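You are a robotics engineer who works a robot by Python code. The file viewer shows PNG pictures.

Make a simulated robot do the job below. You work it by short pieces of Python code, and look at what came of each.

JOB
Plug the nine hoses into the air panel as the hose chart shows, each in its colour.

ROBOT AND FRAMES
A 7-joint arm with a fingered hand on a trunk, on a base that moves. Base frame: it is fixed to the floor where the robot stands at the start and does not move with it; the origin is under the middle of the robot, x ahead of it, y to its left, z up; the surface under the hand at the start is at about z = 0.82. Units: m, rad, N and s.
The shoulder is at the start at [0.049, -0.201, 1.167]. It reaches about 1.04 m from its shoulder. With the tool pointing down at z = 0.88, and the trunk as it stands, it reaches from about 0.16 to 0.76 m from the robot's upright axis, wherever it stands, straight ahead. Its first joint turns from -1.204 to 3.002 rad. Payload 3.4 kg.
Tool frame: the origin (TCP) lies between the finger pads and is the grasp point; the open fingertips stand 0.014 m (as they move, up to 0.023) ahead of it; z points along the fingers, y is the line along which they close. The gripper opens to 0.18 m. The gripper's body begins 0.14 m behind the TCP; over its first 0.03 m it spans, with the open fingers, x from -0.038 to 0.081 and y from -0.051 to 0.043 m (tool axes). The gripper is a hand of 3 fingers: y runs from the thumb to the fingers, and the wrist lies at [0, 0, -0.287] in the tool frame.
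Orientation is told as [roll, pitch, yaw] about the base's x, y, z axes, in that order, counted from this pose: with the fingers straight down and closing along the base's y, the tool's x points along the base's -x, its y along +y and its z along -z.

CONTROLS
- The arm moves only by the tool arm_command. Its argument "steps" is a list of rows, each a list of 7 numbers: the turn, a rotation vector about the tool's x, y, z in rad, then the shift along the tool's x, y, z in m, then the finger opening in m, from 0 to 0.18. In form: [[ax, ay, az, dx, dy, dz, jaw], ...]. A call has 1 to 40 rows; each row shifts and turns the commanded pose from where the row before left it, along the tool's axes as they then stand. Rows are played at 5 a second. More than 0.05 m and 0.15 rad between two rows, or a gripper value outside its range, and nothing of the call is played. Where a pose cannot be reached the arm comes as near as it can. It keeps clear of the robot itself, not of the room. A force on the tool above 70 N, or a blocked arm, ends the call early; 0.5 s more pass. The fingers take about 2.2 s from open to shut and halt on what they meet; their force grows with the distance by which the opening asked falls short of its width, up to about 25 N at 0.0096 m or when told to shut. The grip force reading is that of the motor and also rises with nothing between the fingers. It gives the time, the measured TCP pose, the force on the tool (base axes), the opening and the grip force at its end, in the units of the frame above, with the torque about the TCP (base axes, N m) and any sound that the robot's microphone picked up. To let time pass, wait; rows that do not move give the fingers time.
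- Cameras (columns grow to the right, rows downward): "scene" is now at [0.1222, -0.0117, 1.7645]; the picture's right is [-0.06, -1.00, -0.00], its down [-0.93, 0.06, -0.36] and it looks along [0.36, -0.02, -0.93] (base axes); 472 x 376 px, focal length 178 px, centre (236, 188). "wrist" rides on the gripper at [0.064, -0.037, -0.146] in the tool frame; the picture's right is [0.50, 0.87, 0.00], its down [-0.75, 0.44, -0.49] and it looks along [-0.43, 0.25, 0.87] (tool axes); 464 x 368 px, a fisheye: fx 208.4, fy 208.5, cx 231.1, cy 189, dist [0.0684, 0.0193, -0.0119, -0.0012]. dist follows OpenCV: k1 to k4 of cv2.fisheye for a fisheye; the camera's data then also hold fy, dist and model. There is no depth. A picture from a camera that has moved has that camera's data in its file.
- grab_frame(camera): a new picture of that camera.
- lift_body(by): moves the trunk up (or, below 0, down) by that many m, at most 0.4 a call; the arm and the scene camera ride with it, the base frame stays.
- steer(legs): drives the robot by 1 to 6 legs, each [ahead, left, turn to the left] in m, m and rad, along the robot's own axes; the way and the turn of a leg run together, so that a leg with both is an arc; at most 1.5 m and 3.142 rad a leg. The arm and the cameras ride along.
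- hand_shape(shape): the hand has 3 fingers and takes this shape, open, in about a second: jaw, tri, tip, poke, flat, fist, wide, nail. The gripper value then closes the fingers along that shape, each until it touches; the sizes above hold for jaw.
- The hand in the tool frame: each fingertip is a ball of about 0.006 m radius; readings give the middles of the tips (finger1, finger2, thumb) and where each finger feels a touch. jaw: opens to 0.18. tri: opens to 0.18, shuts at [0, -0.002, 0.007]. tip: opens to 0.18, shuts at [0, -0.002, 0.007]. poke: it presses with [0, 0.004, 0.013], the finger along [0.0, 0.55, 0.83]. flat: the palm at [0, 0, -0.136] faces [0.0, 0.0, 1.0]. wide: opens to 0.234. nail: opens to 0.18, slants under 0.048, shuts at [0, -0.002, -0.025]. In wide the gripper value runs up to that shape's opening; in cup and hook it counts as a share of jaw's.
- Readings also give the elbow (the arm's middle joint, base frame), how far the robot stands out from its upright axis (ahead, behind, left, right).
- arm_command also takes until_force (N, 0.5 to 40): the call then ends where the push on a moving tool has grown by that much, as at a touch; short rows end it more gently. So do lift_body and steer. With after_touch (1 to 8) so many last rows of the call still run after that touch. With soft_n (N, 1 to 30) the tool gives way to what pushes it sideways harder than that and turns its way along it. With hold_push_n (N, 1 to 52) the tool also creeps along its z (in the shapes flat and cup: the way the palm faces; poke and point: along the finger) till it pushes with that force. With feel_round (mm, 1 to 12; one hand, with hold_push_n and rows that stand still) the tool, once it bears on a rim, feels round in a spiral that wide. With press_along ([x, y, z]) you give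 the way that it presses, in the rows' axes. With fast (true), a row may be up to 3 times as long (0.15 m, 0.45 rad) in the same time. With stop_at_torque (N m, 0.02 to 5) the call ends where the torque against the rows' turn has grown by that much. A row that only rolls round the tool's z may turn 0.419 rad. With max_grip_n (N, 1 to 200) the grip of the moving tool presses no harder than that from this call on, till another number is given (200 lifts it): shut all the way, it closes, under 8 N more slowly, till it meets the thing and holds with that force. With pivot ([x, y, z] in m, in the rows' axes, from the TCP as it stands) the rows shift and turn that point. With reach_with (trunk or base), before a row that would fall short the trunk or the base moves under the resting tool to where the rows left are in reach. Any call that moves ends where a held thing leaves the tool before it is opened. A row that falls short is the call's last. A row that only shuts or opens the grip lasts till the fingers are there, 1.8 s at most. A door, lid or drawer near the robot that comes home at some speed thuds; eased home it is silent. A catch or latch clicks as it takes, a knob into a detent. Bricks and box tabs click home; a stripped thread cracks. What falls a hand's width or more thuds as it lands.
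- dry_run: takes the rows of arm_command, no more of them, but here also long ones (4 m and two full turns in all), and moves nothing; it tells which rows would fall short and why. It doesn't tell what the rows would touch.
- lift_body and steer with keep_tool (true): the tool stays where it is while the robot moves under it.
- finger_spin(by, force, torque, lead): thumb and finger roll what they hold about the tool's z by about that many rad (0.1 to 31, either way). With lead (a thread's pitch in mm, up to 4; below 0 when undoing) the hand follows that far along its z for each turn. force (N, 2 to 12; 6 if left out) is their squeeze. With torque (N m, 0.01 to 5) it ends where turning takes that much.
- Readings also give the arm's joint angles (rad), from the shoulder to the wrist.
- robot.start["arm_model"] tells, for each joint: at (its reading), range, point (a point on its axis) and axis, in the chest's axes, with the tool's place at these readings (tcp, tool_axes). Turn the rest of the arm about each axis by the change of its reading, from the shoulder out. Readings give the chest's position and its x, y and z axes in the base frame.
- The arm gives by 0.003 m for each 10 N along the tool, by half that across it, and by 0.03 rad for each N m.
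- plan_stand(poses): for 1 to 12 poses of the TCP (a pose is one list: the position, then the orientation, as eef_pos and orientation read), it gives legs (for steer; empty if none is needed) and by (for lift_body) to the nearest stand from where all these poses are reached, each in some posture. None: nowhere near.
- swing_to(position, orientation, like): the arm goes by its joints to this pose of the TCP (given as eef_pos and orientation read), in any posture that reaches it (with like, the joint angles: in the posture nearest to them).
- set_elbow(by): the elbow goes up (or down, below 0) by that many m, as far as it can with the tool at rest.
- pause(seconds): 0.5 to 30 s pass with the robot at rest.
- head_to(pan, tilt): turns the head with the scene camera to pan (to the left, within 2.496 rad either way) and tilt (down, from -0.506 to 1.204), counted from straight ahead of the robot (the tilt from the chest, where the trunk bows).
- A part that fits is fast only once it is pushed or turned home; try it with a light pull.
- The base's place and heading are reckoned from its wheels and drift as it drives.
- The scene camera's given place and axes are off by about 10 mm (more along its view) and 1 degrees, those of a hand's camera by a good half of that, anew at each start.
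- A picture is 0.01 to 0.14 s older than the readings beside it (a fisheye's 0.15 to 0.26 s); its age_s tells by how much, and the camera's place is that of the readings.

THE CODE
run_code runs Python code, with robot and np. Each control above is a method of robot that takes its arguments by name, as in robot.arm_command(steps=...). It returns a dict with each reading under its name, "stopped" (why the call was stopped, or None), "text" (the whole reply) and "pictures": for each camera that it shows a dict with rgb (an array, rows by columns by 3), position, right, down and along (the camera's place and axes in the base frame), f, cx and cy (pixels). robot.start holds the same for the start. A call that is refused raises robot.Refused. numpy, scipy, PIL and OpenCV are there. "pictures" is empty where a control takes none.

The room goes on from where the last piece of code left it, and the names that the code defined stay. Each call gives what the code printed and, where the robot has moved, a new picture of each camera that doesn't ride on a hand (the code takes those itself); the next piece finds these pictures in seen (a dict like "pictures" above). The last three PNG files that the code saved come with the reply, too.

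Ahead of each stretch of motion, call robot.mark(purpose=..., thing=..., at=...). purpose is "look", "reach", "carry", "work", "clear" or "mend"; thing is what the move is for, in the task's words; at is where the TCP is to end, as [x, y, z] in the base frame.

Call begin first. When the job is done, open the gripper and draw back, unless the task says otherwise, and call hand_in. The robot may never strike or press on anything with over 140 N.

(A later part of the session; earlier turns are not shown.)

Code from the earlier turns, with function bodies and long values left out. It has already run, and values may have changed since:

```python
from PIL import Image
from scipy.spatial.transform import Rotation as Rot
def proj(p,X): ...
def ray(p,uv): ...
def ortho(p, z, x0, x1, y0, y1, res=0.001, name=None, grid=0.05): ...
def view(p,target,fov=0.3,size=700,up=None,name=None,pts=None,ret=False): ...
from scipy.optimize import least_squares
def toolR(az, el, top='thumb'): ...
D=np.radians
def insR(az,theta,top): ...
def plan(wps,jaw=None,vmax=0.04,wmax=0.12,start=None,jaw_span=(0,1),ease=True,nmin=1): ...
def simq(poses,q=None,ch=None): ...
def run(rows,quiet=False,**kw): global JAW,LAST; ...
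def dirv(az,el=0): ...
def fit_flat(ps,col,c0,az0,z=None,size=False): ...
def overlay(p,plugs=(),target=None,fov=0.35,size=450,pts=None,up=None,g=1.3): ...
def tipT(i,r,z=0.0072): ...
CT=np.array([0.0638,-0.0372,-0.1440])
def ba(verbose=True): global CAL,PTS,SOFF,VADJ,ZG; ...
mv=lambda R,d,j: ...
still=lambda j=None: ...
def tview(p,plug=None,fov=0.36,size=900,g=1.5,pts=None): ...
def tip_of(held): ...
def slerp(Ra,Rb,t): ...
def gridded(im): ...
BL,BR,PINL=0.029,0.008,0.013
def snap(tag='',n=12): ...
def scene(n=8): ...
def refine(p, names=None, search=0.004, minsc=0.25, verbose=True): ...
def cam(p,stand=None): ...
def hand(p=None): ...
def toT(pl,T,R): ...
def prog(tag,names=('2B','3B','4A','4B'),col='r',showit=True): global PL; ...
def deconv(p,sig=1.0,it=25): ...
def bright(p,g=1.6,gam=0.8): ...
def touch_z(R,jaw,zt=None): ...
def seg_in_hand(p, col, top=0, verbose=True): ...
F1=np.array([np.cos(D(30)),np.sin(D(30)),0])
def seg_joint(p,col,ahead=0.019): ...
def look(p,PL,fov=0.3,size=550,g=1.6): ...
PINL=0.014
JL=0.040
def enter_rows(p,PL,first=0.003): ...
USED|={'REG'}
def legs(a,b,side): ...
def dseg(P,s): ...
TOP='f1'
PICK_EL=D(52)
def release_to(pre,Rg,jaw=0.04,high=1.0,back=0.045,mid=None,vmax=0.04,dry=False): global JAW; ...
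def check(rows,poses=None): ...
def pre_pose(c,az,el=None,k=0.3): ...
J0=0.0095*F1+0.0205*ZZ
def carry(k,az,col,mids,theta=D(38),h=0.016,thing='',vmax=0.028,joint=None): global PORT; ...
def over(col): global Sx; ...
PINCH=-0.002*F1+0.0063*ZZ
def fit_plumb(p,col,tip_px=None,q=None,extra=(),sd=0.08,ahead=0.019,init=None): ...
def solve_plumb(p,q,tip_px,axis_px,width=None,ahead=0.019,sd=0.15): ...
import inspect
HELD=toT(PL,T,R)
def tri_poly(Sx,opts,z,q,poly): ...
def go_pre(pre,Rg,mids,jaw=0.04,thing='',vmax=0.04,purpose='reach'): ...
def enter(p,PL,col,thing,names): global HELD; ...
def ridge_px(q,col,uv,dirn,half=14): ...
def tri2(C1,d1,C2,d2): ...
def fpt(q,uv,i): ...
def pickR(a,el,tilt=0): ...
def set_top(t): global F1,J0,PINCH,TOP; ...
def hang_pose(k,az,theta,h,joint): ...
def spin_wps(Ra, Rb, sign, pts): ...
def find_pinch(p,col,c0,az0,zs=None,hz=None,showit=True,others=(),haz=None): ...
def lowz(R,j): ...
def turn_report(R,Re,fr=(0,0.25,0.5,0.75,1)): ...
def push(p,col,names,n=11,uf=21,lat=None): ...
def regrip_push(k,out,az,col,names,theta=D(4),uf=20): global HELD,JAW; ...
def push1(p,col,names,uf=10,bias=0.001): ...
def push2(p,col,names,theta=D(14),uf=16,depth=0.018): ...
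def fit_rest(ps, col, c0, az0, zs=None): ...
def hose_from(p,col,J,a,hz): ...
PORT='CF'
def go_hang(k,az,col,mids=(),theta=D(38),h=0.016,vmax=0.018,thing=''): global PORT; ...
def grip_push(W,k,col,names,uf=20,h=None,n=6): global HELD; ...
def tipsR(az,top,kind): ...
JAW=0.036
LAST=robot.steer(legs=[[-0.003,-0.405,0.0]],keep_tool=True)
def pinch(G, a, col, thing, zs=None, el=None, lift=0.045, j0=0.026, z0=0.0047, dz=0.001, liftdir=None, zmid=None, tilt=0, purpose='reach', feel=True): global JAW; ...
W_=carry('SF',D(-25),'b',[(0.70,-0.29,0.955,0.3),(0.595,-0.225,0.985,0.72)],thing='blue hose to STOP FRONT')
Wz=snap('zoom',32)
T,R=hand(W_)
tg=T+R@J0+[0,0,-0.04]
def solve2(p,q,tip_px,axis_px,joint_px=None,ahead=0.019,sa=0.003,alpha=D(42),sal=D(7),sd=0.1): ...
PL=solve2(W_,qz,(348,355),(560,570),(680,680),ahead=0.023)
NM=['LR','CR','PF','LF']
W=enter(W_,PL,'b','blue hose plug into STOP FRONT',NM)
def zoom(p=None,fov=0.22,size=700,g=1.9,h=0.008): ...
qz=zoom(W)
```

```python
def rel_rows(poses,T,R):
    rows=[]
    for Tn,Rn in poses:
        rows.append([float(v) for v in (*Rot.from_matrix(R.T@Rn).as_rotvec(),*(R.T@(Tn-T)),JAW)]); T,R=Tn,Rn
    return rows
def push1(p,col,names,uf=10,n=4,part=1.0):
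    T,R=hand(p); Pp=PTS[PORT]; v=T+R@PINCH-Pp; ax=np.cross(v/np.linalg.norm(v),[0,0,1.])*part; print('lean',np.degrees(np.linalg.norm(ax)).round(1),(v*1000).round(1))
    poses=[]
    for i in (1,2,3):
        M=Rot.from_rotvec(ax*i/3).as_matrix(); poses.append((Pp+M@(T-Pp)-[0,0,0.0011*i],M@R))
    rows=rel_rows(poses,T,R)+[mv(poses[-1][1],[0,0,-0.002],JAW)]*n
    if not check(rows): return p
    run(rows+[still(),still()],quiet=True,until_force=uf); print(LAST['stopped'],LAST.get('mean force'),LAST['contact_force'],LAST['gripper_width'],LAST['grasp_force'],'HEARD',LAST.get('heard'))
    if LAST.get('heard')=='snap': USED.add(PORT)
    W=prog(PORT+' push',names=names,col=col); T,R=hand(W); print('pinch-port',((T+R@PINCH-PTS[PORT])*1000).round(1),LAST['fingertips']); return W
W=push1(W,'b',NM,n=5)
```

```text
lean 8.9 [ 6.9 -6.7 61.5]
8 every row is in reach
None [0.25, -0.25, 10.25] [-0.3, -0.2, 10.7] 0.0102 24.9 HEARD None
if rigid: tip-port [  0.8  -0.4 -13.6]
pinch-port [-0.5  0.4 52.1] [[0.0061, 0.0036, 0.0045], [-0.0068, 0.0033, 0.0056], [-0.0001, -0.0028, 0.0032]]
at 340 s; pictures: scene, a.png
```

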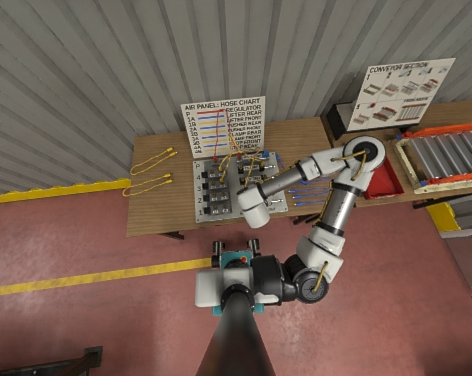

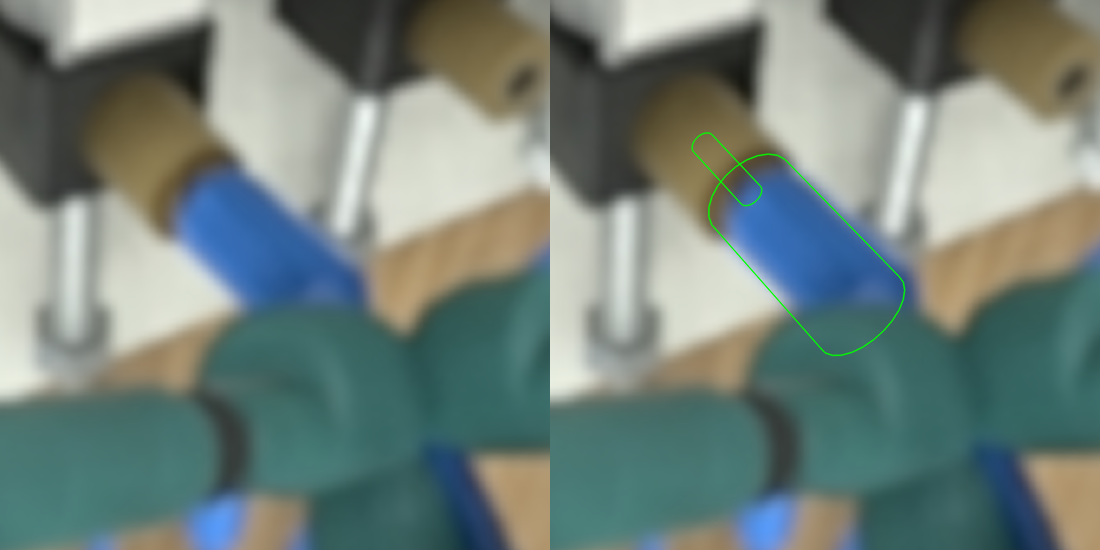

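```python
def push3(p,col,names,n=5,uf=14):
    T,R=hand(p)
    run([mv(R,[0,0,-0.002],JAW)]*n+[still(),still()],quiet=True,until_force=uf); print(LAST['stopped'],LAST.get('mean force'),LAST['contact_force'],LAST['gripper_width'],LAST['grasp_force'],'HEARD',LAST.get('heard'))
    if LAST.get('heard')=='snap': USED.add(PORT)
    W=prog(PORT+' push',names=names,col=col); T,R=hand(W); print('pinch-port',((T+R@PINCH-PTS[PORT])*1000).round(1),LAST['fingertips']); return W
W=push3(W,'b',NM)
```

```text
None [0.04, -2.09, 14.79] [0.2, -2.1, 15.6] 0.0099 25.5 HEARD snap
if rigid: tip-port [  0.9  -1.2 -22. ]
pinch-port [-0.6 -0.4 43.6] [[0.0056, 0.0061, 0.0049], [-0.0066, 0.0051, 0.006], [-0.0002, 0.0018, 0.001]]
at 342 s; pictures: scene, a.png
```

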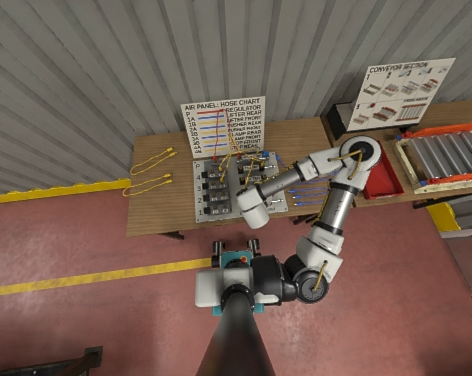

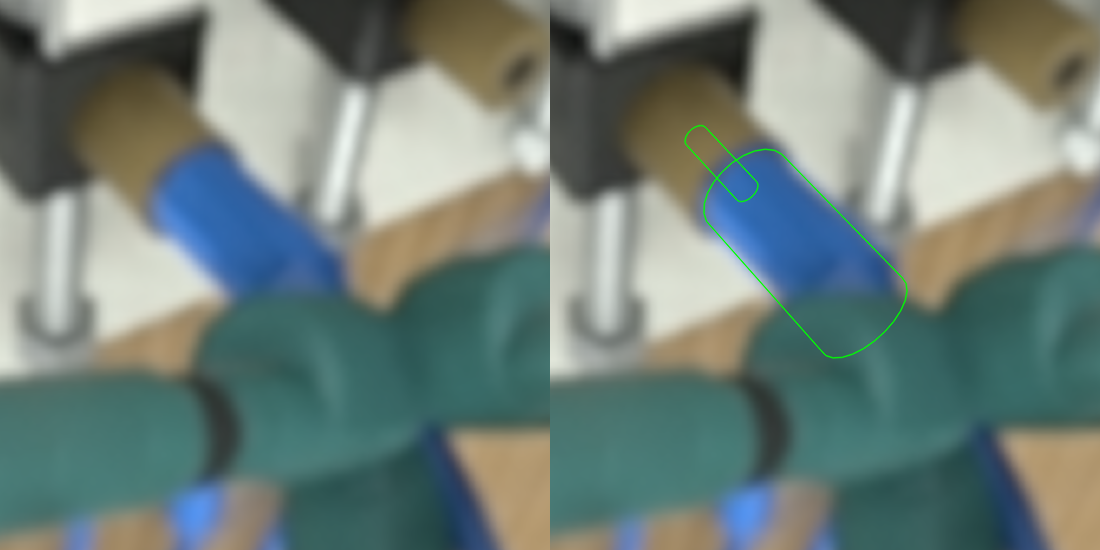

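```python
def let_go(p,thing,back=0.04,up=0.025,side=(0,0,0),Rto=None,frac=0.0):
    global JAW
    T,R=hand(p); fz=max(0,(LAST.get('mean force') or LAST['contact_force'])[2])*0.0003
    r1=[mv(R,[0,0,fz+0.001],0.022),mv(R,-R[:,2]*0.005+[0,0,0.002],0.036)]; JAW=0.036; T1=T+[0,0,0.003]-R[:,2]*0.005
    a=T1-R[:,2]*back+[0,0,up]+np.array(side); Rn=R if Rto is None else slerp(R,Rto,frac)
    rows,_=plan([(T1-R[:,2]*back*0.55+[0,0,up*0.3],slerp(R,Rn,0.2)),(a,Rn)],start=(T1,R),vmax=0.022,wmax=0.12)
    if not check(r1+rows): return None
    robot.mark(purpose='clear',thing=thing,at=[float(v) for v in a]); run(r1+rows+[still()]*2,quiet=True); print(LAST['stopped'],LAST['eef_pos'],LAST.get('heard'),LAST['joint angles'])
    W=snap('released',8); refine(W); return W
T,R=hand(W)
W=let_go(W,'blue hose at STOP FRONT',back=0.02,up=0.05,Rto=insR(D(-25),D(20),TOP),frac=1.0); Sx=scene()
Image.fromarray(np.hstack([view(bright(cam(Sx),1.2),[0.62,-0.2,0.9],0.6,650,up=[1,0,0]),view(bright(cam(W),1.3),[0.68,-0.28,0.87],1.5,650,up=[1,0,0])])).save('s.png')
```

```text
9 every row is in reach
None [0.5171, -0.1331, 0.997] None [2.262, 0.876, -1.861, 2.269, -1.508, 1.543, -1.372]
ports ['PR', 'LR', 'CR', 'PF', 'LF'] adj [ 0.6  0.4  0.6  0.3 -0.9 -0.7] rms px 0.16
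at 345 s; pictures: scene, s.png
```

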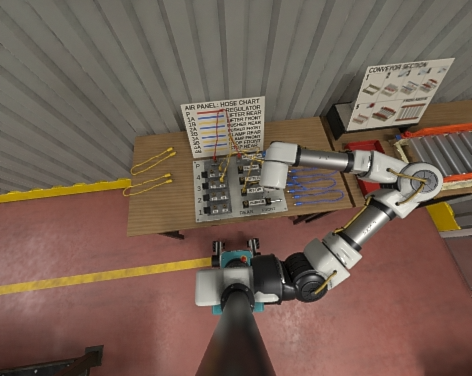

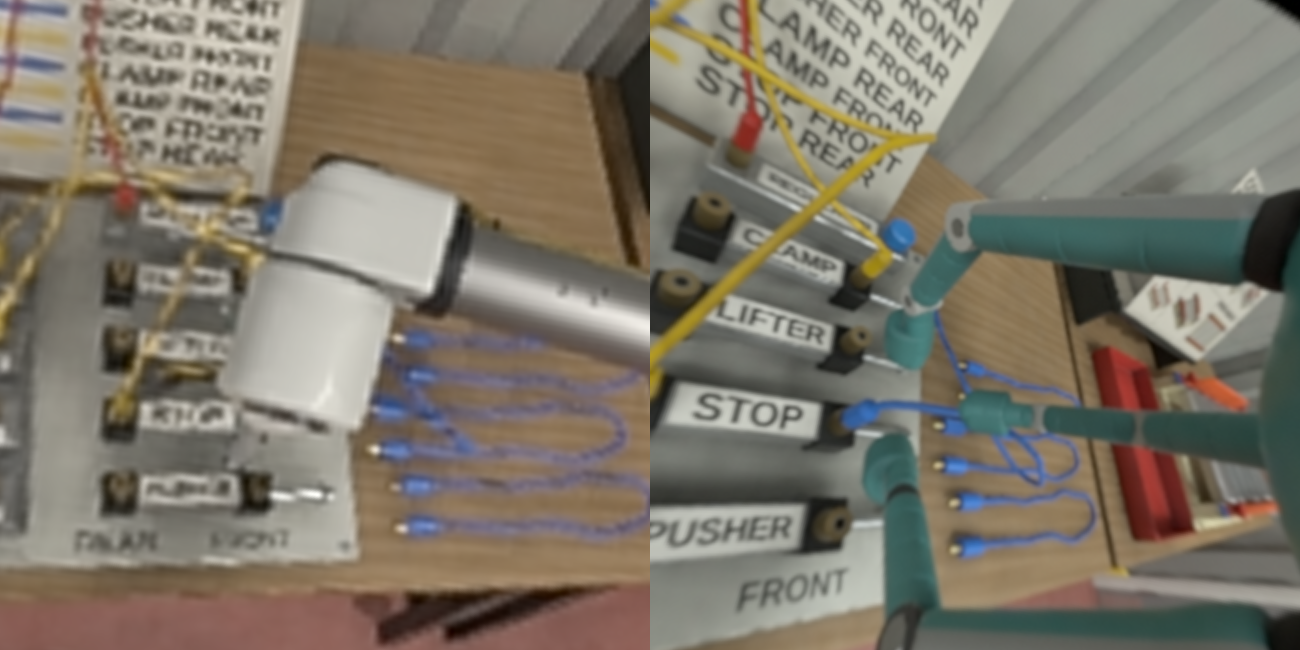

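```python
Th,Rh=hand(W_); qa_=tview(W_,None,fov=0.75,size=560); C=np.array(cam(W_)['position'])
for uv in [(487,163),(465,188),(425,228)]:
    d=Rh@ray(qa_,uv); print((C+d*(0.829-C[2])/d[2]).round(4))
o=ortho(bright(cam(W),1.6),0.829,0.45,0.85,-0.45,-0.12,0.0006,'o.png',0.05)
T,R=hand(W)
for top in ('thumb','f1'):
    Rg=toolR(D(25),PICK_EL,top); P=np.array([0.715,-0.245,0.838])
    for sign in (1,-1):
        wps=spin_wps(R,Rg,sign,[(0.56,-0.2,1.01,0.3),(0.64,-0.25,0.98,0.7),(0.69,-0.26,0.89,0.97),(*P,1.0)])
        rows,poses=plan(wps,start=(T,R),vmax=0.04,wmax=0.135); qs=simq(poses); print(top,sign,len(rows),qs[-1][0].round(2),round(max(e for _,e in qs),4))
        if max(e for _,e in qs)<0.02:
            for azi in (-30,-50,-70):
                Re=insR(D(azi),D(38),top); pe=PTS['4A']+[0,0,0.076]
                _,p3=plan([(np.array([0.68,-0.24,0.97]),slerp(Rg,Re,0.2)),(np.array([0.58,-0.08,1.07]),slerp(Rg,Re,0.6)),(np.array([0.6,0.15,1.03]),slerp(Rg,Re,0.9)),(pe,Re)],start=(P,Rg)); q3=simq(p3,q=qs[-1][0]); print('   ',azi,q3[-1][0].round(2),round(max(e for _,e in q3),4))
```

```text
[ 0.7926 -0.2347  0.829 ]
[ 0.781  -0.2509  0.829 ]
[ 0.7571 -0.2764  0.829 ]
roll 2.36
thumb 1 21 [ 1.39  1.3  -1.51  1.81 -1.77  0.74  0.12] 0.0
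    -30 [ 2.11 -0.09 -1.92  1.53 -1.68  1.54 -1.05] 0.0
    -50 [ 2.08 -0.21 -1.97  1.27 -1.54  1.67 -0.9 ] 0.0
    -70 [ 2.02 -0.31 -2.02  0.98 -1.43  1.81 -0.78] 0.0
roll -3.92
thumb -1 32 [ 2.25  1.15 -2.57  1.82 -1.58  0.39 -3.  ] 0.9393
roll 0.26
f1 1 11 [ 1.5   1.3  -1.63  1.81 -1.75  0.71 -1.96] 0.0
    -30 [ 2.17 -0.12 -1.99  1.53 -1.62  1.47 -3.  ] 0.0411
    -50 [ 2.07 -0.21 -1.95  1.27 -1.56  1.69 -2.99] 0.0
    -70 [ 2.   -0.31 -1.99  0.98 -1.46  1.83 -2.87] 0.0
roll -6.02
f1 -1 47 [ 1.45  1.3  -1.58  1.81 -1.76  0.72 -1.97] 0.9238
at 345 s; pictures: o.png
```

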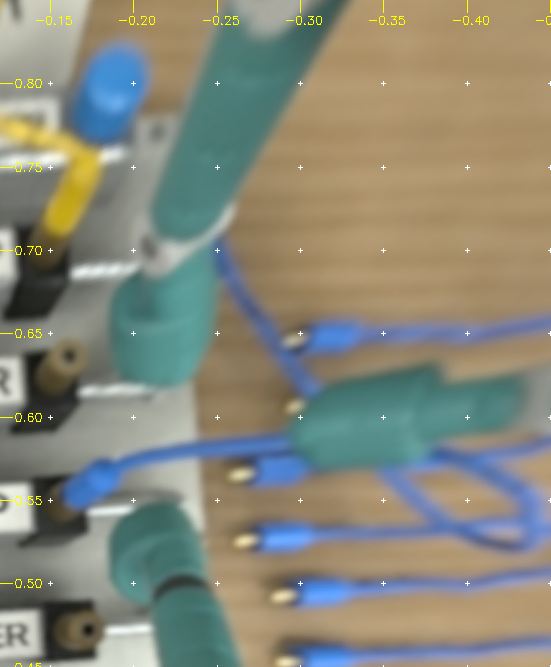

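```python
Rg=toolR(D(28),PICK_EL,'thumb'); pre=np.array([0.74,-0.243,0.838])+Rg@(CT*0.42); print(pre)
wps=spin_wps(R,Rg,1,[(0.56,-0.19,1.01,0.3),(0.65,-0.255,0.985,0.72),(pre[0]-0.008,pre[1],pre[2]+0.02,0.97),(*pre,1.0)])
rows,poses=plan(wps,start=(T,R),vmax=0.04,wmax=0.14)
if check(rows,poses):
    robot.mark(purpose='reach',thing='blue hose from STOP FRONT, other plug',at=[float(v) for v in pre]); run(rows+[still()]*3,quiet=True); print(LAST['stopped'],LAST['eef_pos'],LAST['joint angles'])
    W=snap('pre',12); refine(W); Sx=scene()
    Image.fromarray(tview(W,None,fov=1.2,size=650,g=1.3)['rgb']).save('s.png')
    o=ortho(bright(cam(W),1.5),0.828,0.64,0.86,-0.34,-0.14,0.00035,'o.png',0.02)
```

```text
[ 0.73057397 -0.27836026  0.89527799]
roll 2.31
19 every row is in reach | model: end [ 1.48  1.33 -1.49  1.72 -1.54  0.82 -0.14] err 0.0000
None [0.7293, -0.2798, 0.8953] [1.876, 1.323, -1.951, 1.749, -1.496, 0.737, -0.105]
ports ['LF'] adj [-0.2 -0.4 -0.4 -0.8 -0.   0.4] rms px 0.06
at 350 s; pictures: scene, s.png, o.png
```

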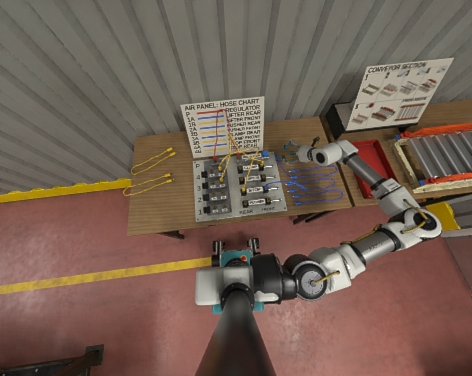

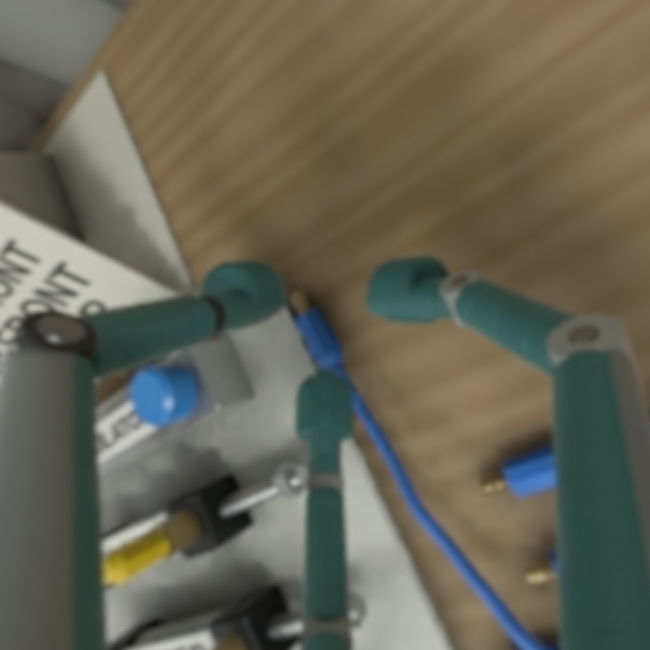

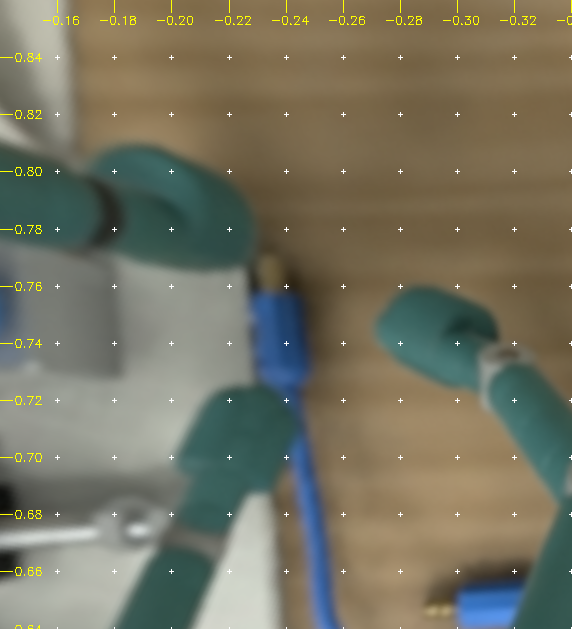

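```python
x,cost=fit_flat([cam(W)],'b',np.array([0.741,-0.237,0.8277]),D(5)); print(x,np.degrees(x[2]))
T,R=hand(W); a=D(8); Rg=toolR(a,D(53),TOP); j0=0.028
pair=[i for i in range(3) if (tipT(i,1,0)@F1)<0]; off=lambda j:Rg@(tipT(pair[0],j/2+0.0063,0.007)+tipT(pair[1],j/2+0.0063,0.007))/2
mids=[(0.7295,-0.2390,0.852),(0.7295,-0.2390,0.8335),(0.729,-0.250,0.8335),(0.727,-0.260,0.831),(0.716,-0.2625,0.8275),(0.7085,-0.2625,0.8275)]
wps=[(np.array(m)-off(j0),Rg) for m in mids]
r1,_=plan(wps[:2],jaw=j0,start=(T,R),vmax=0.018,wmax=0.1)
for r in r1: r[6]=j0
JAW=j0; r2,_=plan(wps[2:],start=wps[1],vmax=0.007,wmax=0.1)
if check(r1+r2):
    robot.mark(purpose='reach',thing='blue hose from STOP FRONT, other plug',at=[float(v) for v in wps[-1][0]]); run(r1+r2+[still()]*3,quiet=True); print(LAST['stopped'],LAST['mean force'],LAST['eef_pos'],wps[-1][0])
    W=snap('straddle',12)
    Image.fromarray(tview(W,None,fov=0.7,size=560,g=1.5)['rgb']).save('s.png')
    o=ortho(bright(cam(W),1.7),0.8272,0.66,0.80,-0.32,-0.20,0.00022,'o.png',0.02)
```

```text
[ 0.74161428 -0.23799796  0.1897178 ] 10.870029178365563
15 every row is in reach
None [0.54, -0.24, 0.39] [0.7124, -0.2595, 0.8409] [ 0.71235555 -0.26195814  0.83919887]
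at 354 s; pictures: scene, s.png, o.png
```

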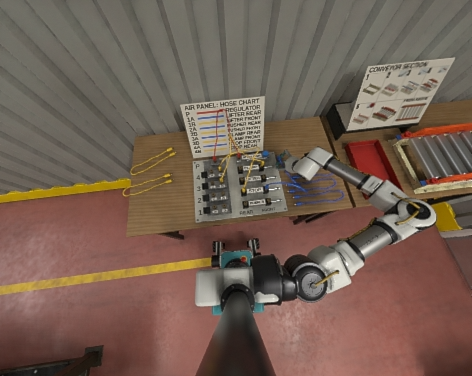

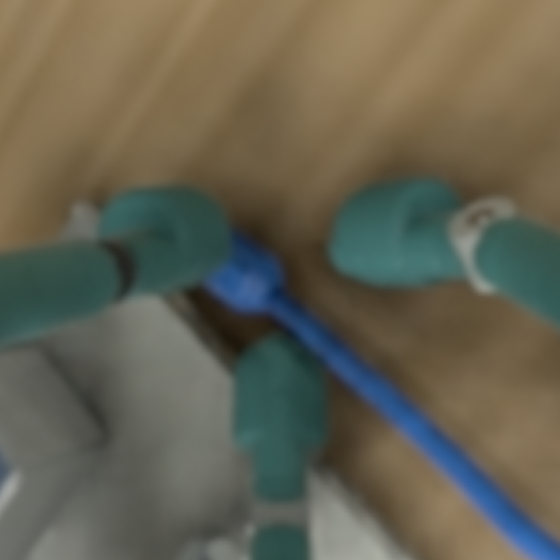

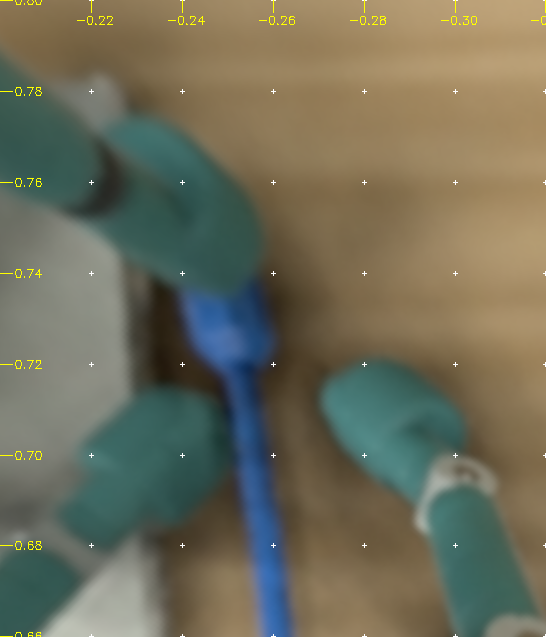

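```python
src=inspect.getsource(pinch).replace("purpose='reach',feel=True):","purpose='reach',feel=True,direct=False):").replace("r1,_=plan([(P+[0,0,0.018],Rg),(P+[0,0,0.003],Rg)],jaw=j0,start=(T,R),vmax=0.014,wmax=0.1)","r1,_=plan(([] if direct else [(P+[0,0,0.018],Rg)])+[(P+[0,0,0.003],Rg)],jaw=j0,start=(T,R),vmax=0.014,wmax=0.1)")
PINCH_SRC=src; exec(src)
ok=pinch(np.array([0.7062,-0.2605,0.827]),D(8),'b','blue hose from STOP FRONT, other plug',el=D(53),j0=0.028,direct=True,z0=0.0035)
```

```text
4 every row is in reach
None touch [-0.23, -0.21, 4.64] z 0.8374 0.8359
None w 0.0161 grip 5.1 F [-0.4, -1.2, 6.9] [[0.0084, 0.0042, 0.0059], [-0.0089, 0.0037, 0.0056], [-0.0003, -0.0134, 0.0057]] 366.7
at 367 s; pictures: scene
```

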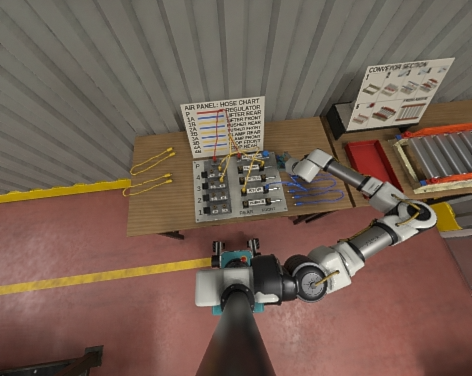

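```python
W=snap('stalled',16); print(LAST['text'])
Image.fromarray(tview(W,None,fov=0.5,size=600,g=1.7)['rgb']).save('s.png')
o=ortho(bright(cam(W),1.7),0.8272,0.66,0.80,-0.32,-0.20,0.00022,'o.png',0.02)
```

```text
clock: 366.7
eef_pos: [0.7065, -0.2612, 0.8364]
orientation: [-0.655, -0.004, 1.711]
contact_force: [-0.4, -1.2, 6.9]
mean force: [-1.05, -0.85, 6.52]
wrist_torque: [0.02, -0.11, 0.0]
gripper_width: 0.0161
grasp_force: 5.1
shape: jaw
fingertips: [[0.0084, 0.0042, 0.0059], [-0.0089, 0.0037, 0.0056], [-0.0003, -0.0134, 0.0057]]
touch: [-, -, [-0.003, -0.0153, 0.0128]]
joint angles: [1.913, 1.244, -2.056, 1.957, -2.063, 0.787, 0.799]
elbow: [0.2912, -0.519, 1.1902]
joints allow a turn about the tool's z of: [2.269, -4.014]
trunk travel left (down, up): [-0.276, 0.266]
robot x, y, heading: [0.0941, 0.0423, -0.01]
stands out: [0.635, 0.289, 0.26, 0.641]
chest position: [0.1257, 0.035, 1.1672]
chest axes: [[0.9952, -0.0028, -0.0977], [0.0034, 1.0, 0.0052], [0.0977, -0.0055, 0.9952]]
head pan, tilt: [-0.065, 1.201]
at 370 s; pictures: s.png, o.png
```

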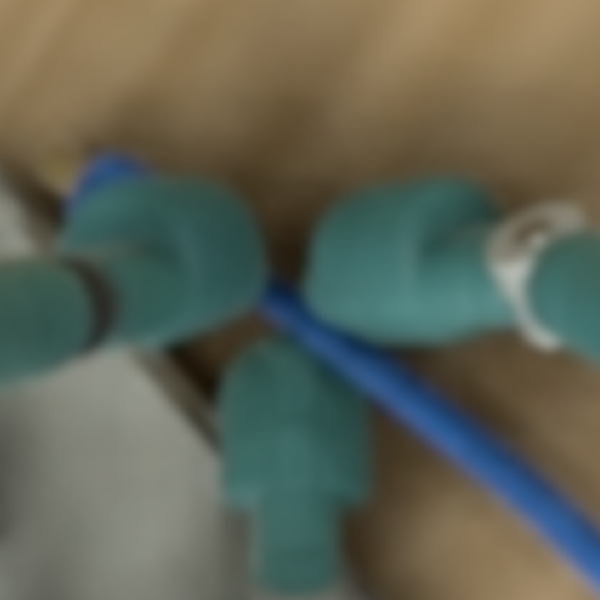

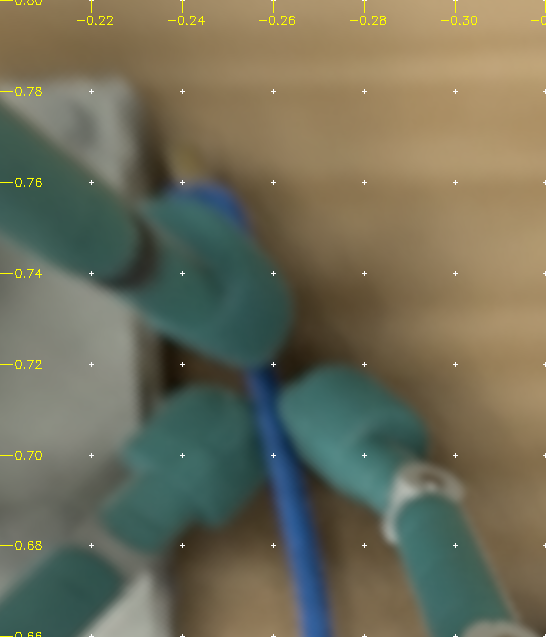

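```python
T,R=hand(W); a=D(10)
robot.mark(purpose='mend',thing='blue hose from STOP FRONT, other plug',at=[float(v) for v in T-dirv(a)*0.004])
rows=[mv(R,[0,0,0.003],0.021),mv(R,-dirv(a)*0.0042,0.021),mv(R,[0,0,-0.0006],0.016),mv(R,[0,0,-0.0014],0.011),mv(R,[0,0,-0.0012],0.007),still(0.003),still(0.003)]
run(rows,quiet=True); print(LAST['stopped'],'w',LAST['gripper_width'],'grip',LAST['grasp_force'],'F',LAST['contact_force'],LAST['fingertips'],LAST.get('touch'),LAST['clock'])
def lift_it(R,v,thing):
    T=np.array(LAST['eef_pos']); v=np.array(v); robot.mark(purpose='carry',thing=thing,at=[float(x) for x in T+v])
    run([mv(R,v*w,JAW) for w in (0.15,0.33,0.34,0.18)]+[still(),still()],quiet=True); print(LAST['stopped'],'w',LAST['gripper_width'],'grip',LAST['grasp_force'],LAST['fingertips'],LAST['joint angles'])
    W=snap('lifted'); Image.fromarray(tview(W,fov=0.9,size=500,g=1.3)['rgb']).save('a.png'); return W
if LAST['gripper_width']>0.005 and LAST['grasp_force']>9: W=lift_it(R,[-0.008,-0.005,0.045],'blue hose to 4A')
```

```text
None w 0.0129 grip 24.1 F [-1.0, 0.1, 2.4] [[0.0054, 0.0009, 0.0041], [-0.0081, 0.001, 0.005], [-0.0001, -0.0076, 0.0052]] None 372.4
None w 0.0125 grip 24.8 [[0.0063, 0.0011, 0.0039], [-0.0081, 0.001, 0.005], [0.0006, -0.007, 0.0038]] [1.997, 1.302, -2.04, 2.002, -1.974, 0.866, 0.723]
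at 374 s; pictures: scene, a.png
```

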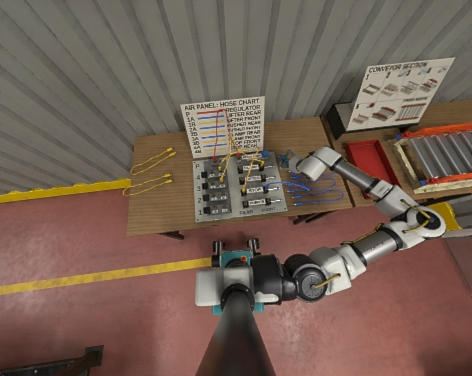

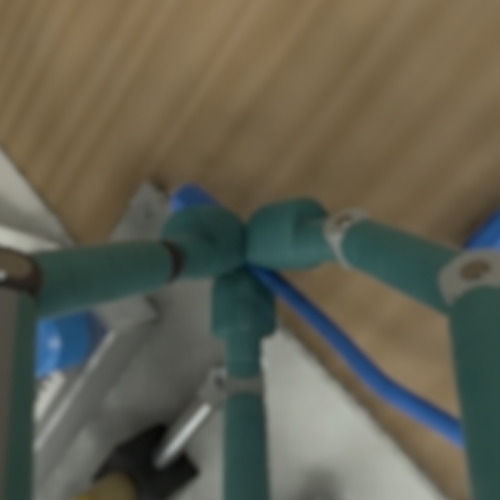

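```python
T,R=hand(); turn_report(R,insR(D(-52),D(43),TOP),(0,0.33,0.66,1))
J0=F1*0.0155+[0,0,0.025]
W_=carry('4A',D(-52),'b',[(0.675,-0.25,0.99,0.22),(0.645,-0.15,1.095,0.5),(0.63,0.0,1.09,0.78),(0.63,0.135,1.04,0.95)],theta=D(43),thing='blue hose to 4A',vmax=0.032)
```

```text
t 0.00 body az -172 el  53 | hose exit az -172 el  14 | cam [-0.05 -0.07  0.14]
t 0.33 body az  170 el  65 | hose exit az -150 el  34 | cam [ 0.01 -0.    0.16]
t 0.66 body az  136 el  62 | hose exit az -135 el  61 | cam [0.02 0.08 0.14]
t 1.00 body az  128 el  47 | hose exit az  128 el  86 | cam [-0.03  0.14  0.08]
26 every row is in reach | model: end [ 2.09 -0.29 -1.99  1.22 -1.55  1.73 -0.87] err 0.0000
None w 0.0116 grip 25.3 F [-0.26, -0.01, -0.4]
ports ['1A', '1B', '2A', '3A', '4A', 'LR'] adj [-0.8  0.8 -0.7 -0.  -0.9 -0.7] rms px 0.22
at 381 s; pictures: scene, s.png
```

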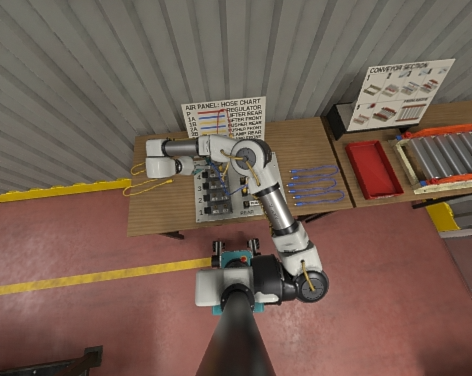

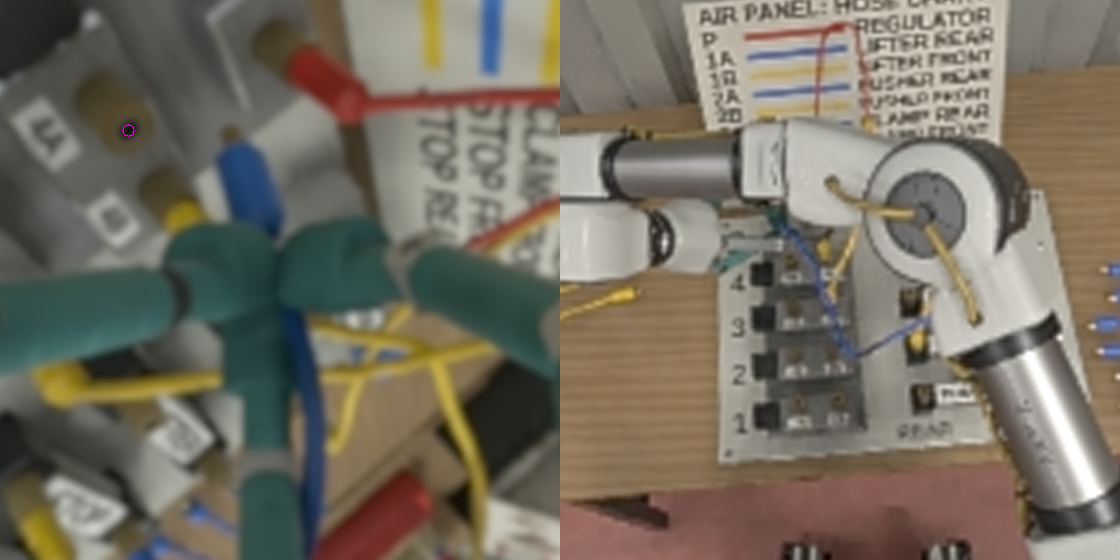

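```python
print(LAST['fingertips'],LAST['joint angles'])
Image.fromarray(np.hstack([tview(W_,None,fov=1.9,size=700,g=1.4)['rgb'],view(bright(cam(Sx),1.3),[0.56,0.03,0.95],0.45,700,up=[1,0,0])])).save('s.png')
Wz=snap('zoom',24); Wz['adj']=W_['adj']; T,R=hand(W_); tg=T+R@np.array([0,-0.015,0.035])
qz=view(bright(deconv(cam(Wz),1.0,12),2.0),tg,0.42,900,ret=True); Image.fromarray(gridded(qz['rgb'])).save('a.png')
print(proj(qz,PTS[PORT]),[(h,proj(qz,T+R@J0+[0,0,-h]).round()) for h in (0,0.02,0.04)],proj(qz,T+R@PINCH))
```

```text
[[0.0038, 0.0023, 0.0037], [-0.0076, 0.0003, 0.0053], [-0.0003, -0.0062, 0.0035]] [2.136, -0.297, -2.028, 1.244, -1.499, 1.7, -0.859]
[145.02258192 189.81183028] [(0, array([440., 486.])), (0.02, array([325., 366.])), (0.04, array([222., 258.]))] [610.16638675 663.88690131]
at 381 s; pictures: s.png, a.png
```

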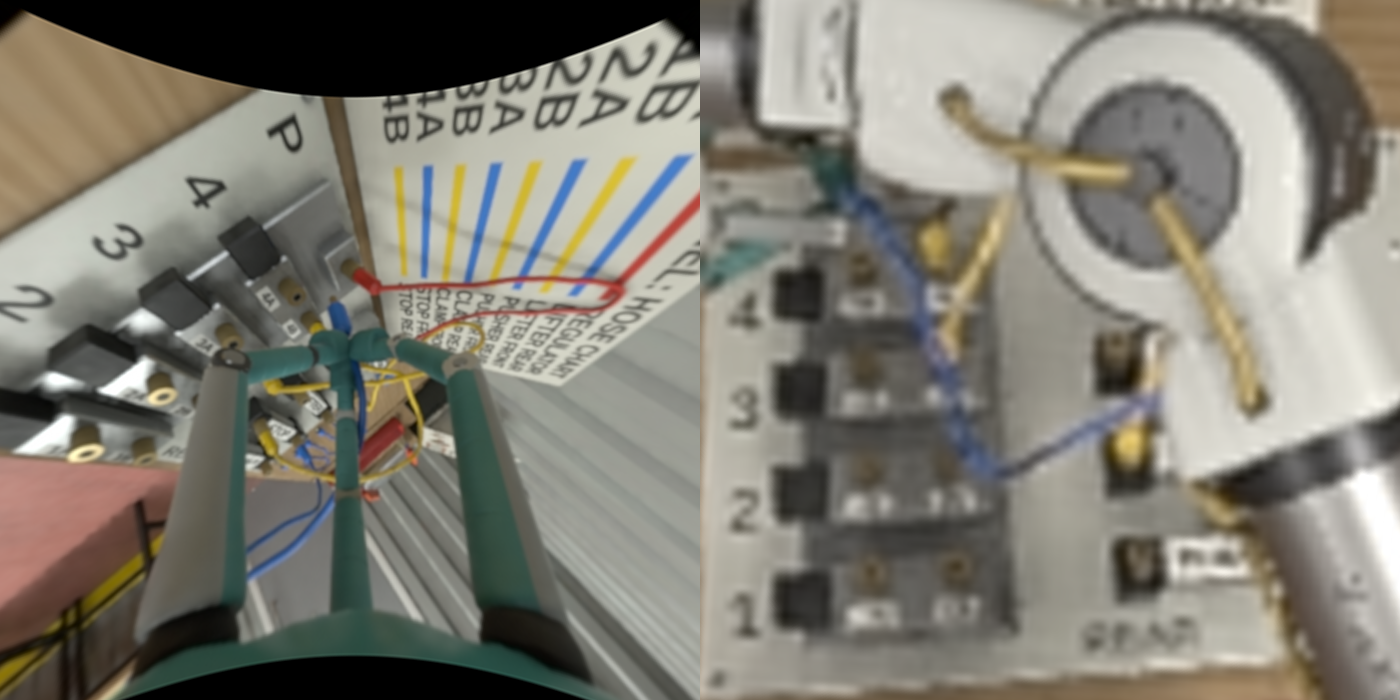

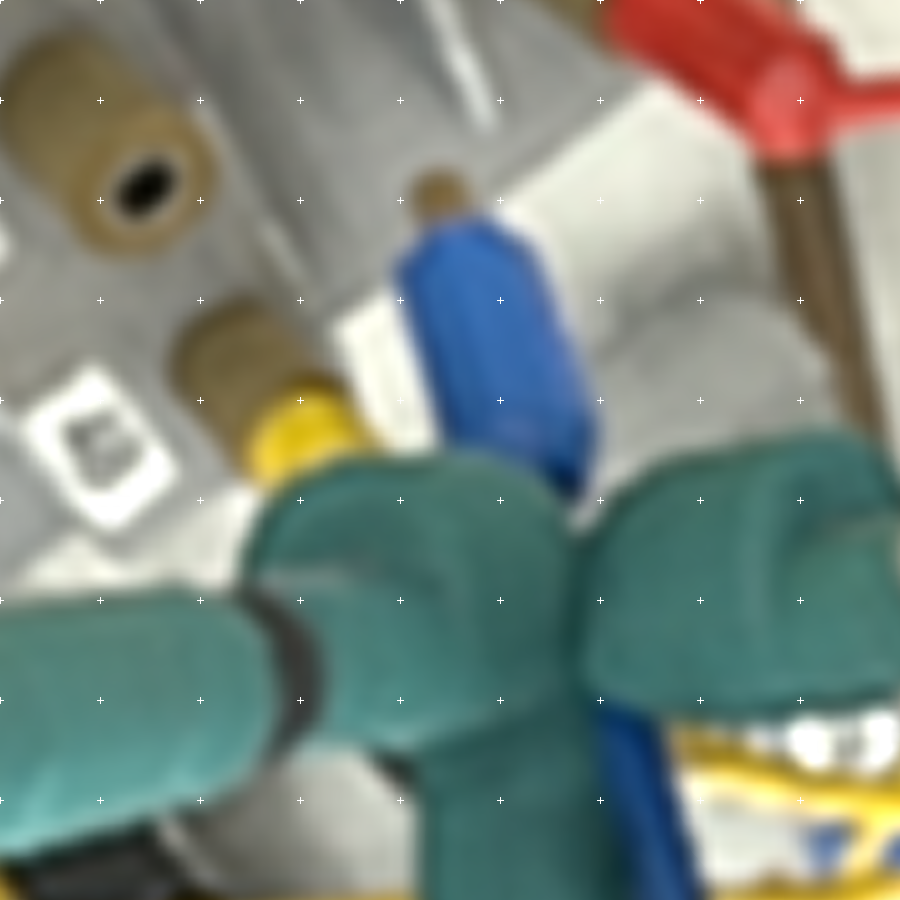

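```python
def solve2(p,q,tip_px,axis_px,joint_px=None,ahead=0.019,sa=0.003,alpha=D(42),sal=D(7),sd=0.1,follow=0.4,slat=0.15,verbose=True):
    global SEG
    T,R=hand(p); JC=JL-PINL-BL/2; V=np.cross([0,0,1.],F1)
    def un(x):
        s=np.sin(x[1])*F1+np.cos(x[1])*np.array([0,0,1.])+x[2]*V; s/=np.linalg.norm(s); j=T+R@(PINCH+s*x[0]); d=np.array([x[3],x[4],-1.]); d/=np.linalg.norm(d); return j,d,R@s
    def r(x):
        j,d,s=un(x); a=proj(q,j+d*(JL-0.002)); b=proj(q,j); n=np.array([-(b-a)[1],(b-a)[0]])/np.linalg.norm(b-a); k=q['f']/1820
        out=np.r_[(a-np.array(tip_px))/(3*k),(np.array(axis_px)-a)@n/(5*k),(x[0]-ahead)/sa,(x[1]-alpha)/sal,x[2]/slat,(x[3:]-follow*s[:2]/-s[2])/sd]
        return out if joint_px is None else np.r_[out,(b-np.array(joint_px))/(10*k)]
    o=least_squares(r,[ahead,alpha,0,0,0],x_scale=[1e-3,0.05,0.05,0.05,0.05]); x=o.x; j,d,s=un(x); c=j+d*JC; SEG=s
    C=np.linalg.inv(o.jac.T@o.jac); f=lambda x:(lambda j,d,s:j+d*JL)(*un(x)); Jt=np.array([(f(x+np.eye(5)[i]*1e-5)-f(x))/1e-5 for i in range(5)]).T
    print('seg %.1f mm alpha %.0f lat %.2f'%(x[0]*1000,np.degrees(x[1]),x[2]),'seg dir',s.round(2),'dir',d.round(3),'tip-port',((j+d*JL-PTS[PORT])*1000).round(1),'sd',(np.sqrt(np.diag(Jt@C@Jt.T))*1000).round(1),'cost',round(2*o.cost,1)); return c,d
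for fo in (0.6,1.0): PL=solve2(W_,qz,(440,197),(497,340),(535,440),ahead=0.025,sa=0.002,alpha=D(42),sal=D(10),follow=fo,slat=0.4)
Image.fromarray(overlay(cam(Wz),[PL],target=tg,fov=0.42,size=700,g=1.9)).save('a.png')
```

```text
seg 25.3 mm alpha 28 lat 0.30 seg dir [ 0.38 -0.02 -0.92] dir [ 0.331 -0.09  -0.939] tip-port [23.6 -3.2 20.9] sd [0.7 1.7 1.5] cost 4.6
seg 25.5 mm alpha 28 lat 0.28 seg dir [ 0.37 -0.03 -0.93] dir [ 0.344 -0.09  -0.935] tip-port [23.8 -3.4 20.7] sd [0.6 1.6 1.4] cost 3.3
at 381 s; pictures: a.png
```

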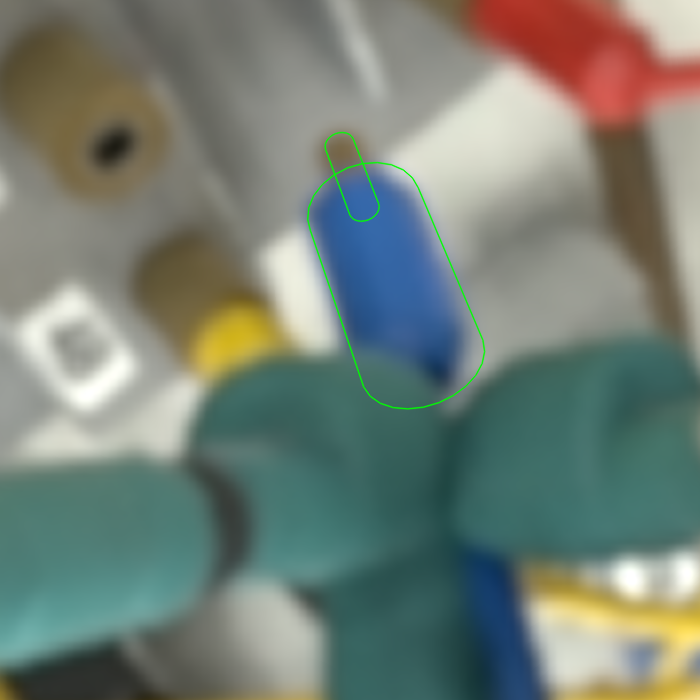

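```python
def upright_over(p,PL,col,h=0.014,part=1.0,thing=''):
    global HELD
    T,R=hand(p); HELD=toT(PL,T,R); tip=PL[0]+PL[1]*(BL/2+PINL); v=tip-(T+R@PINCH); v/=np.linalg.norm(v)
    ax=np.cross(v,[0,0,-1.]); ax*=np.arcsin(np.linalg.norm(ax))/np.linalg.norm(ax)*part; Rn=Rot.from_rotvec(ax).as_matrix()@R
    Tn=PTS[PORT]+[0,0,h]-Rn@tip_of(HELD); b=-Rn[:,2]; print('body az %.0f el %.0f'%(np.degrees(np.arctan2(b[1],b[0])),np.degrees(np.arcsin(b[2]))),(Tn-T).round(4))
    rows,poses=plan([(Tn,Rn)],start=(T,R),vmax=0.01,wmax=0.09)
    if not check(rows+[mv(Rn,[0,0,-0.035],JAW)]): return None
    robot.mark(purpose='carry',thing=thing,at=[float(x) for x in Tn]); run(rows+[still()]*3,quiet=True); print(LAST['stopped'],LAST['gripper_width'],LAST['grasp_force'],LAST['mean force'])
    return over(col)
def zoom_plug(p,fov=0.3,size=900,g=2.0):
    T,R=hand(p); Wz=snap('zoom',24)
    if p.get('adj') is not None: Wz['adj']=p['adj']
    tip=T+R@tip_of(HELD) if HELD is not None else T+R@J0+[0,0,-0.04]; d=R@HELD[1] if HELD is not None else np.array([0,0,-1.])
    qz=view(bright(deconv(cam(Wz),1.0,12),g),tip-d*0.012,fov,size,ret=True); Image.fromarray(gridded(qz['rgb'])).save('z.png')
    print('hole',proj(qz,PTS[PORT]).round(),'expected ball',proj(qz,tip-d*0.002).round(),'joint',proj(qz,tip-d*JL).round()); return qz
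W_=upright_over(W_,PL,'b',thing='blue hose to 4A'); qz=zoom_plug(W_)
```

```text
body az 105 el 60 [ 0.0008 -0.0013 -0.001 ]
8 every row is in reach
None 0.0119 25.1 [-0.16, -0.3, -0.1]
ports ['1A', '1B', '3A', '4A', 'LR', 'CR'] adj [-0.4  0.1 -0.4 -0.7 -2.2  0.7] rms px 0.27
hole [364. 231.] expected ball [418. 367.] joint [552. 716.]
at 383 s; pictures: scene, s.png, z.png
```

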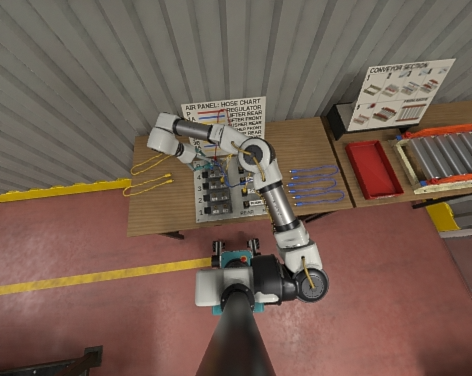

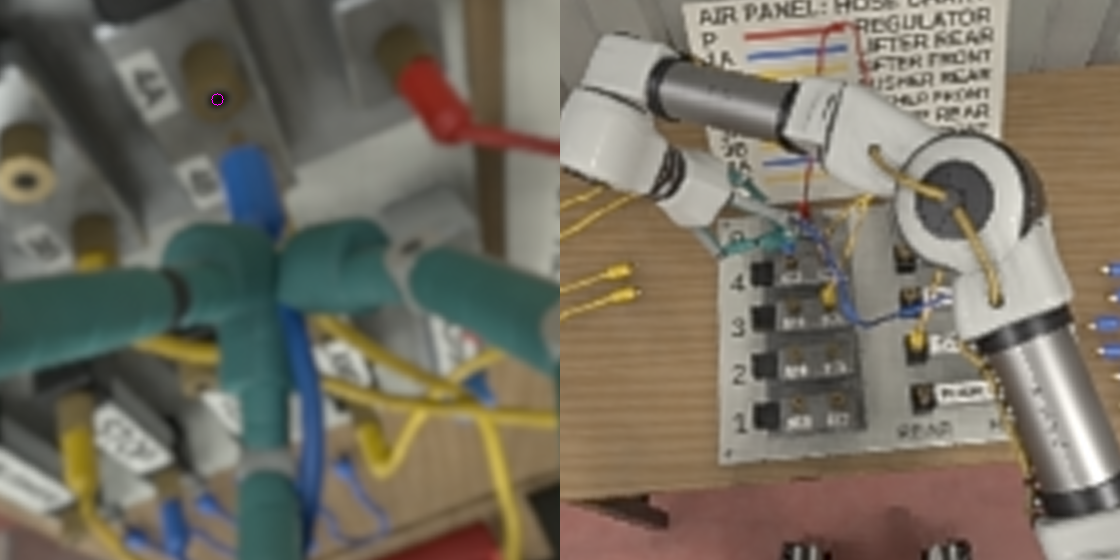

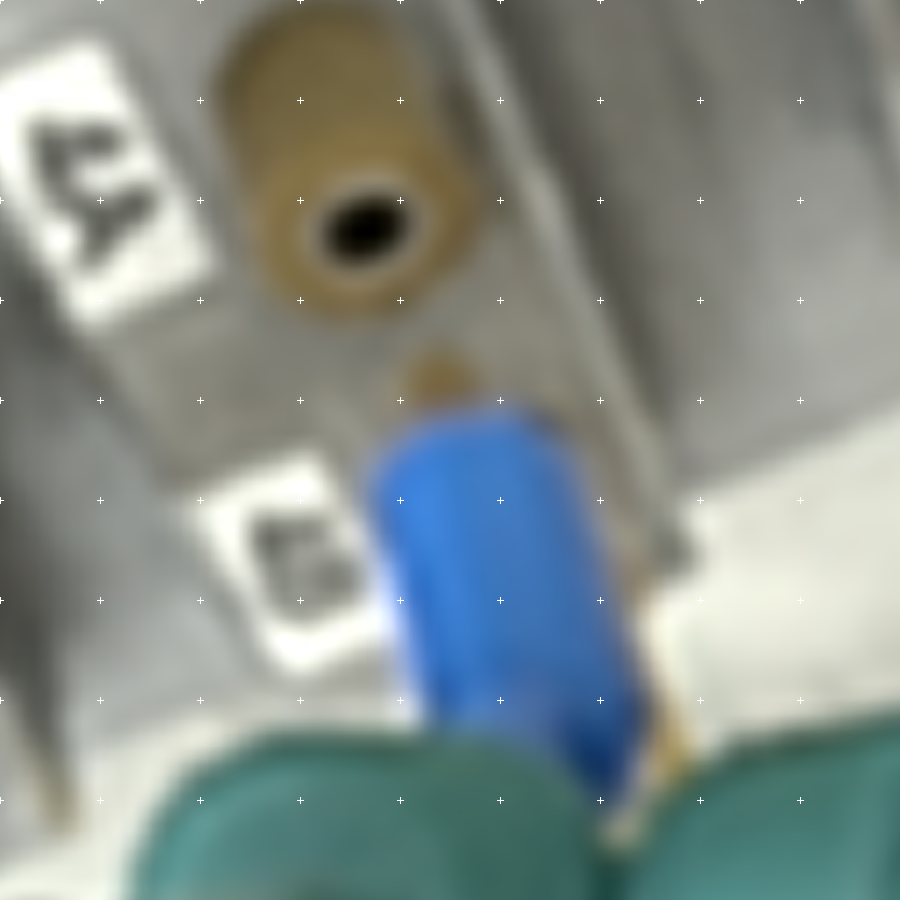

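```python
PL=solve2(W_,qz,(441,383),(512,600),(547,715),ahead=0.0255,sa=0.002,alpha=D(28),sal=D(6),follow=0.8,slat=0.4); NM=['1A','1B','3A','LR','CR','2A','2B']
W=enter(W_,PL,'b','blue hose plug into 4A',NM); qz=zoom(W)
```

```text
seg 26.1 mm alpha 26 lat 0.24 seg dir [ 0.01 -0.01 -1.  ] dir [ 0.025 -0.065 -0.998] tip-port [ 1.6 -4.  13.7] sd [0.4 1.5 1.6] cost 1.1
None [-0.33, -0.21, -0.01] 0.0119 24.4
if rigid: tip-port [-0.7 -0.2 -2.6]
hole px [323. 278.] per mm x,y,z [[13.3, -4.8], [-3.6, -10.0], [3.3, 8.8]]
at 385 s; pictures: scene, a.png, z.png
```

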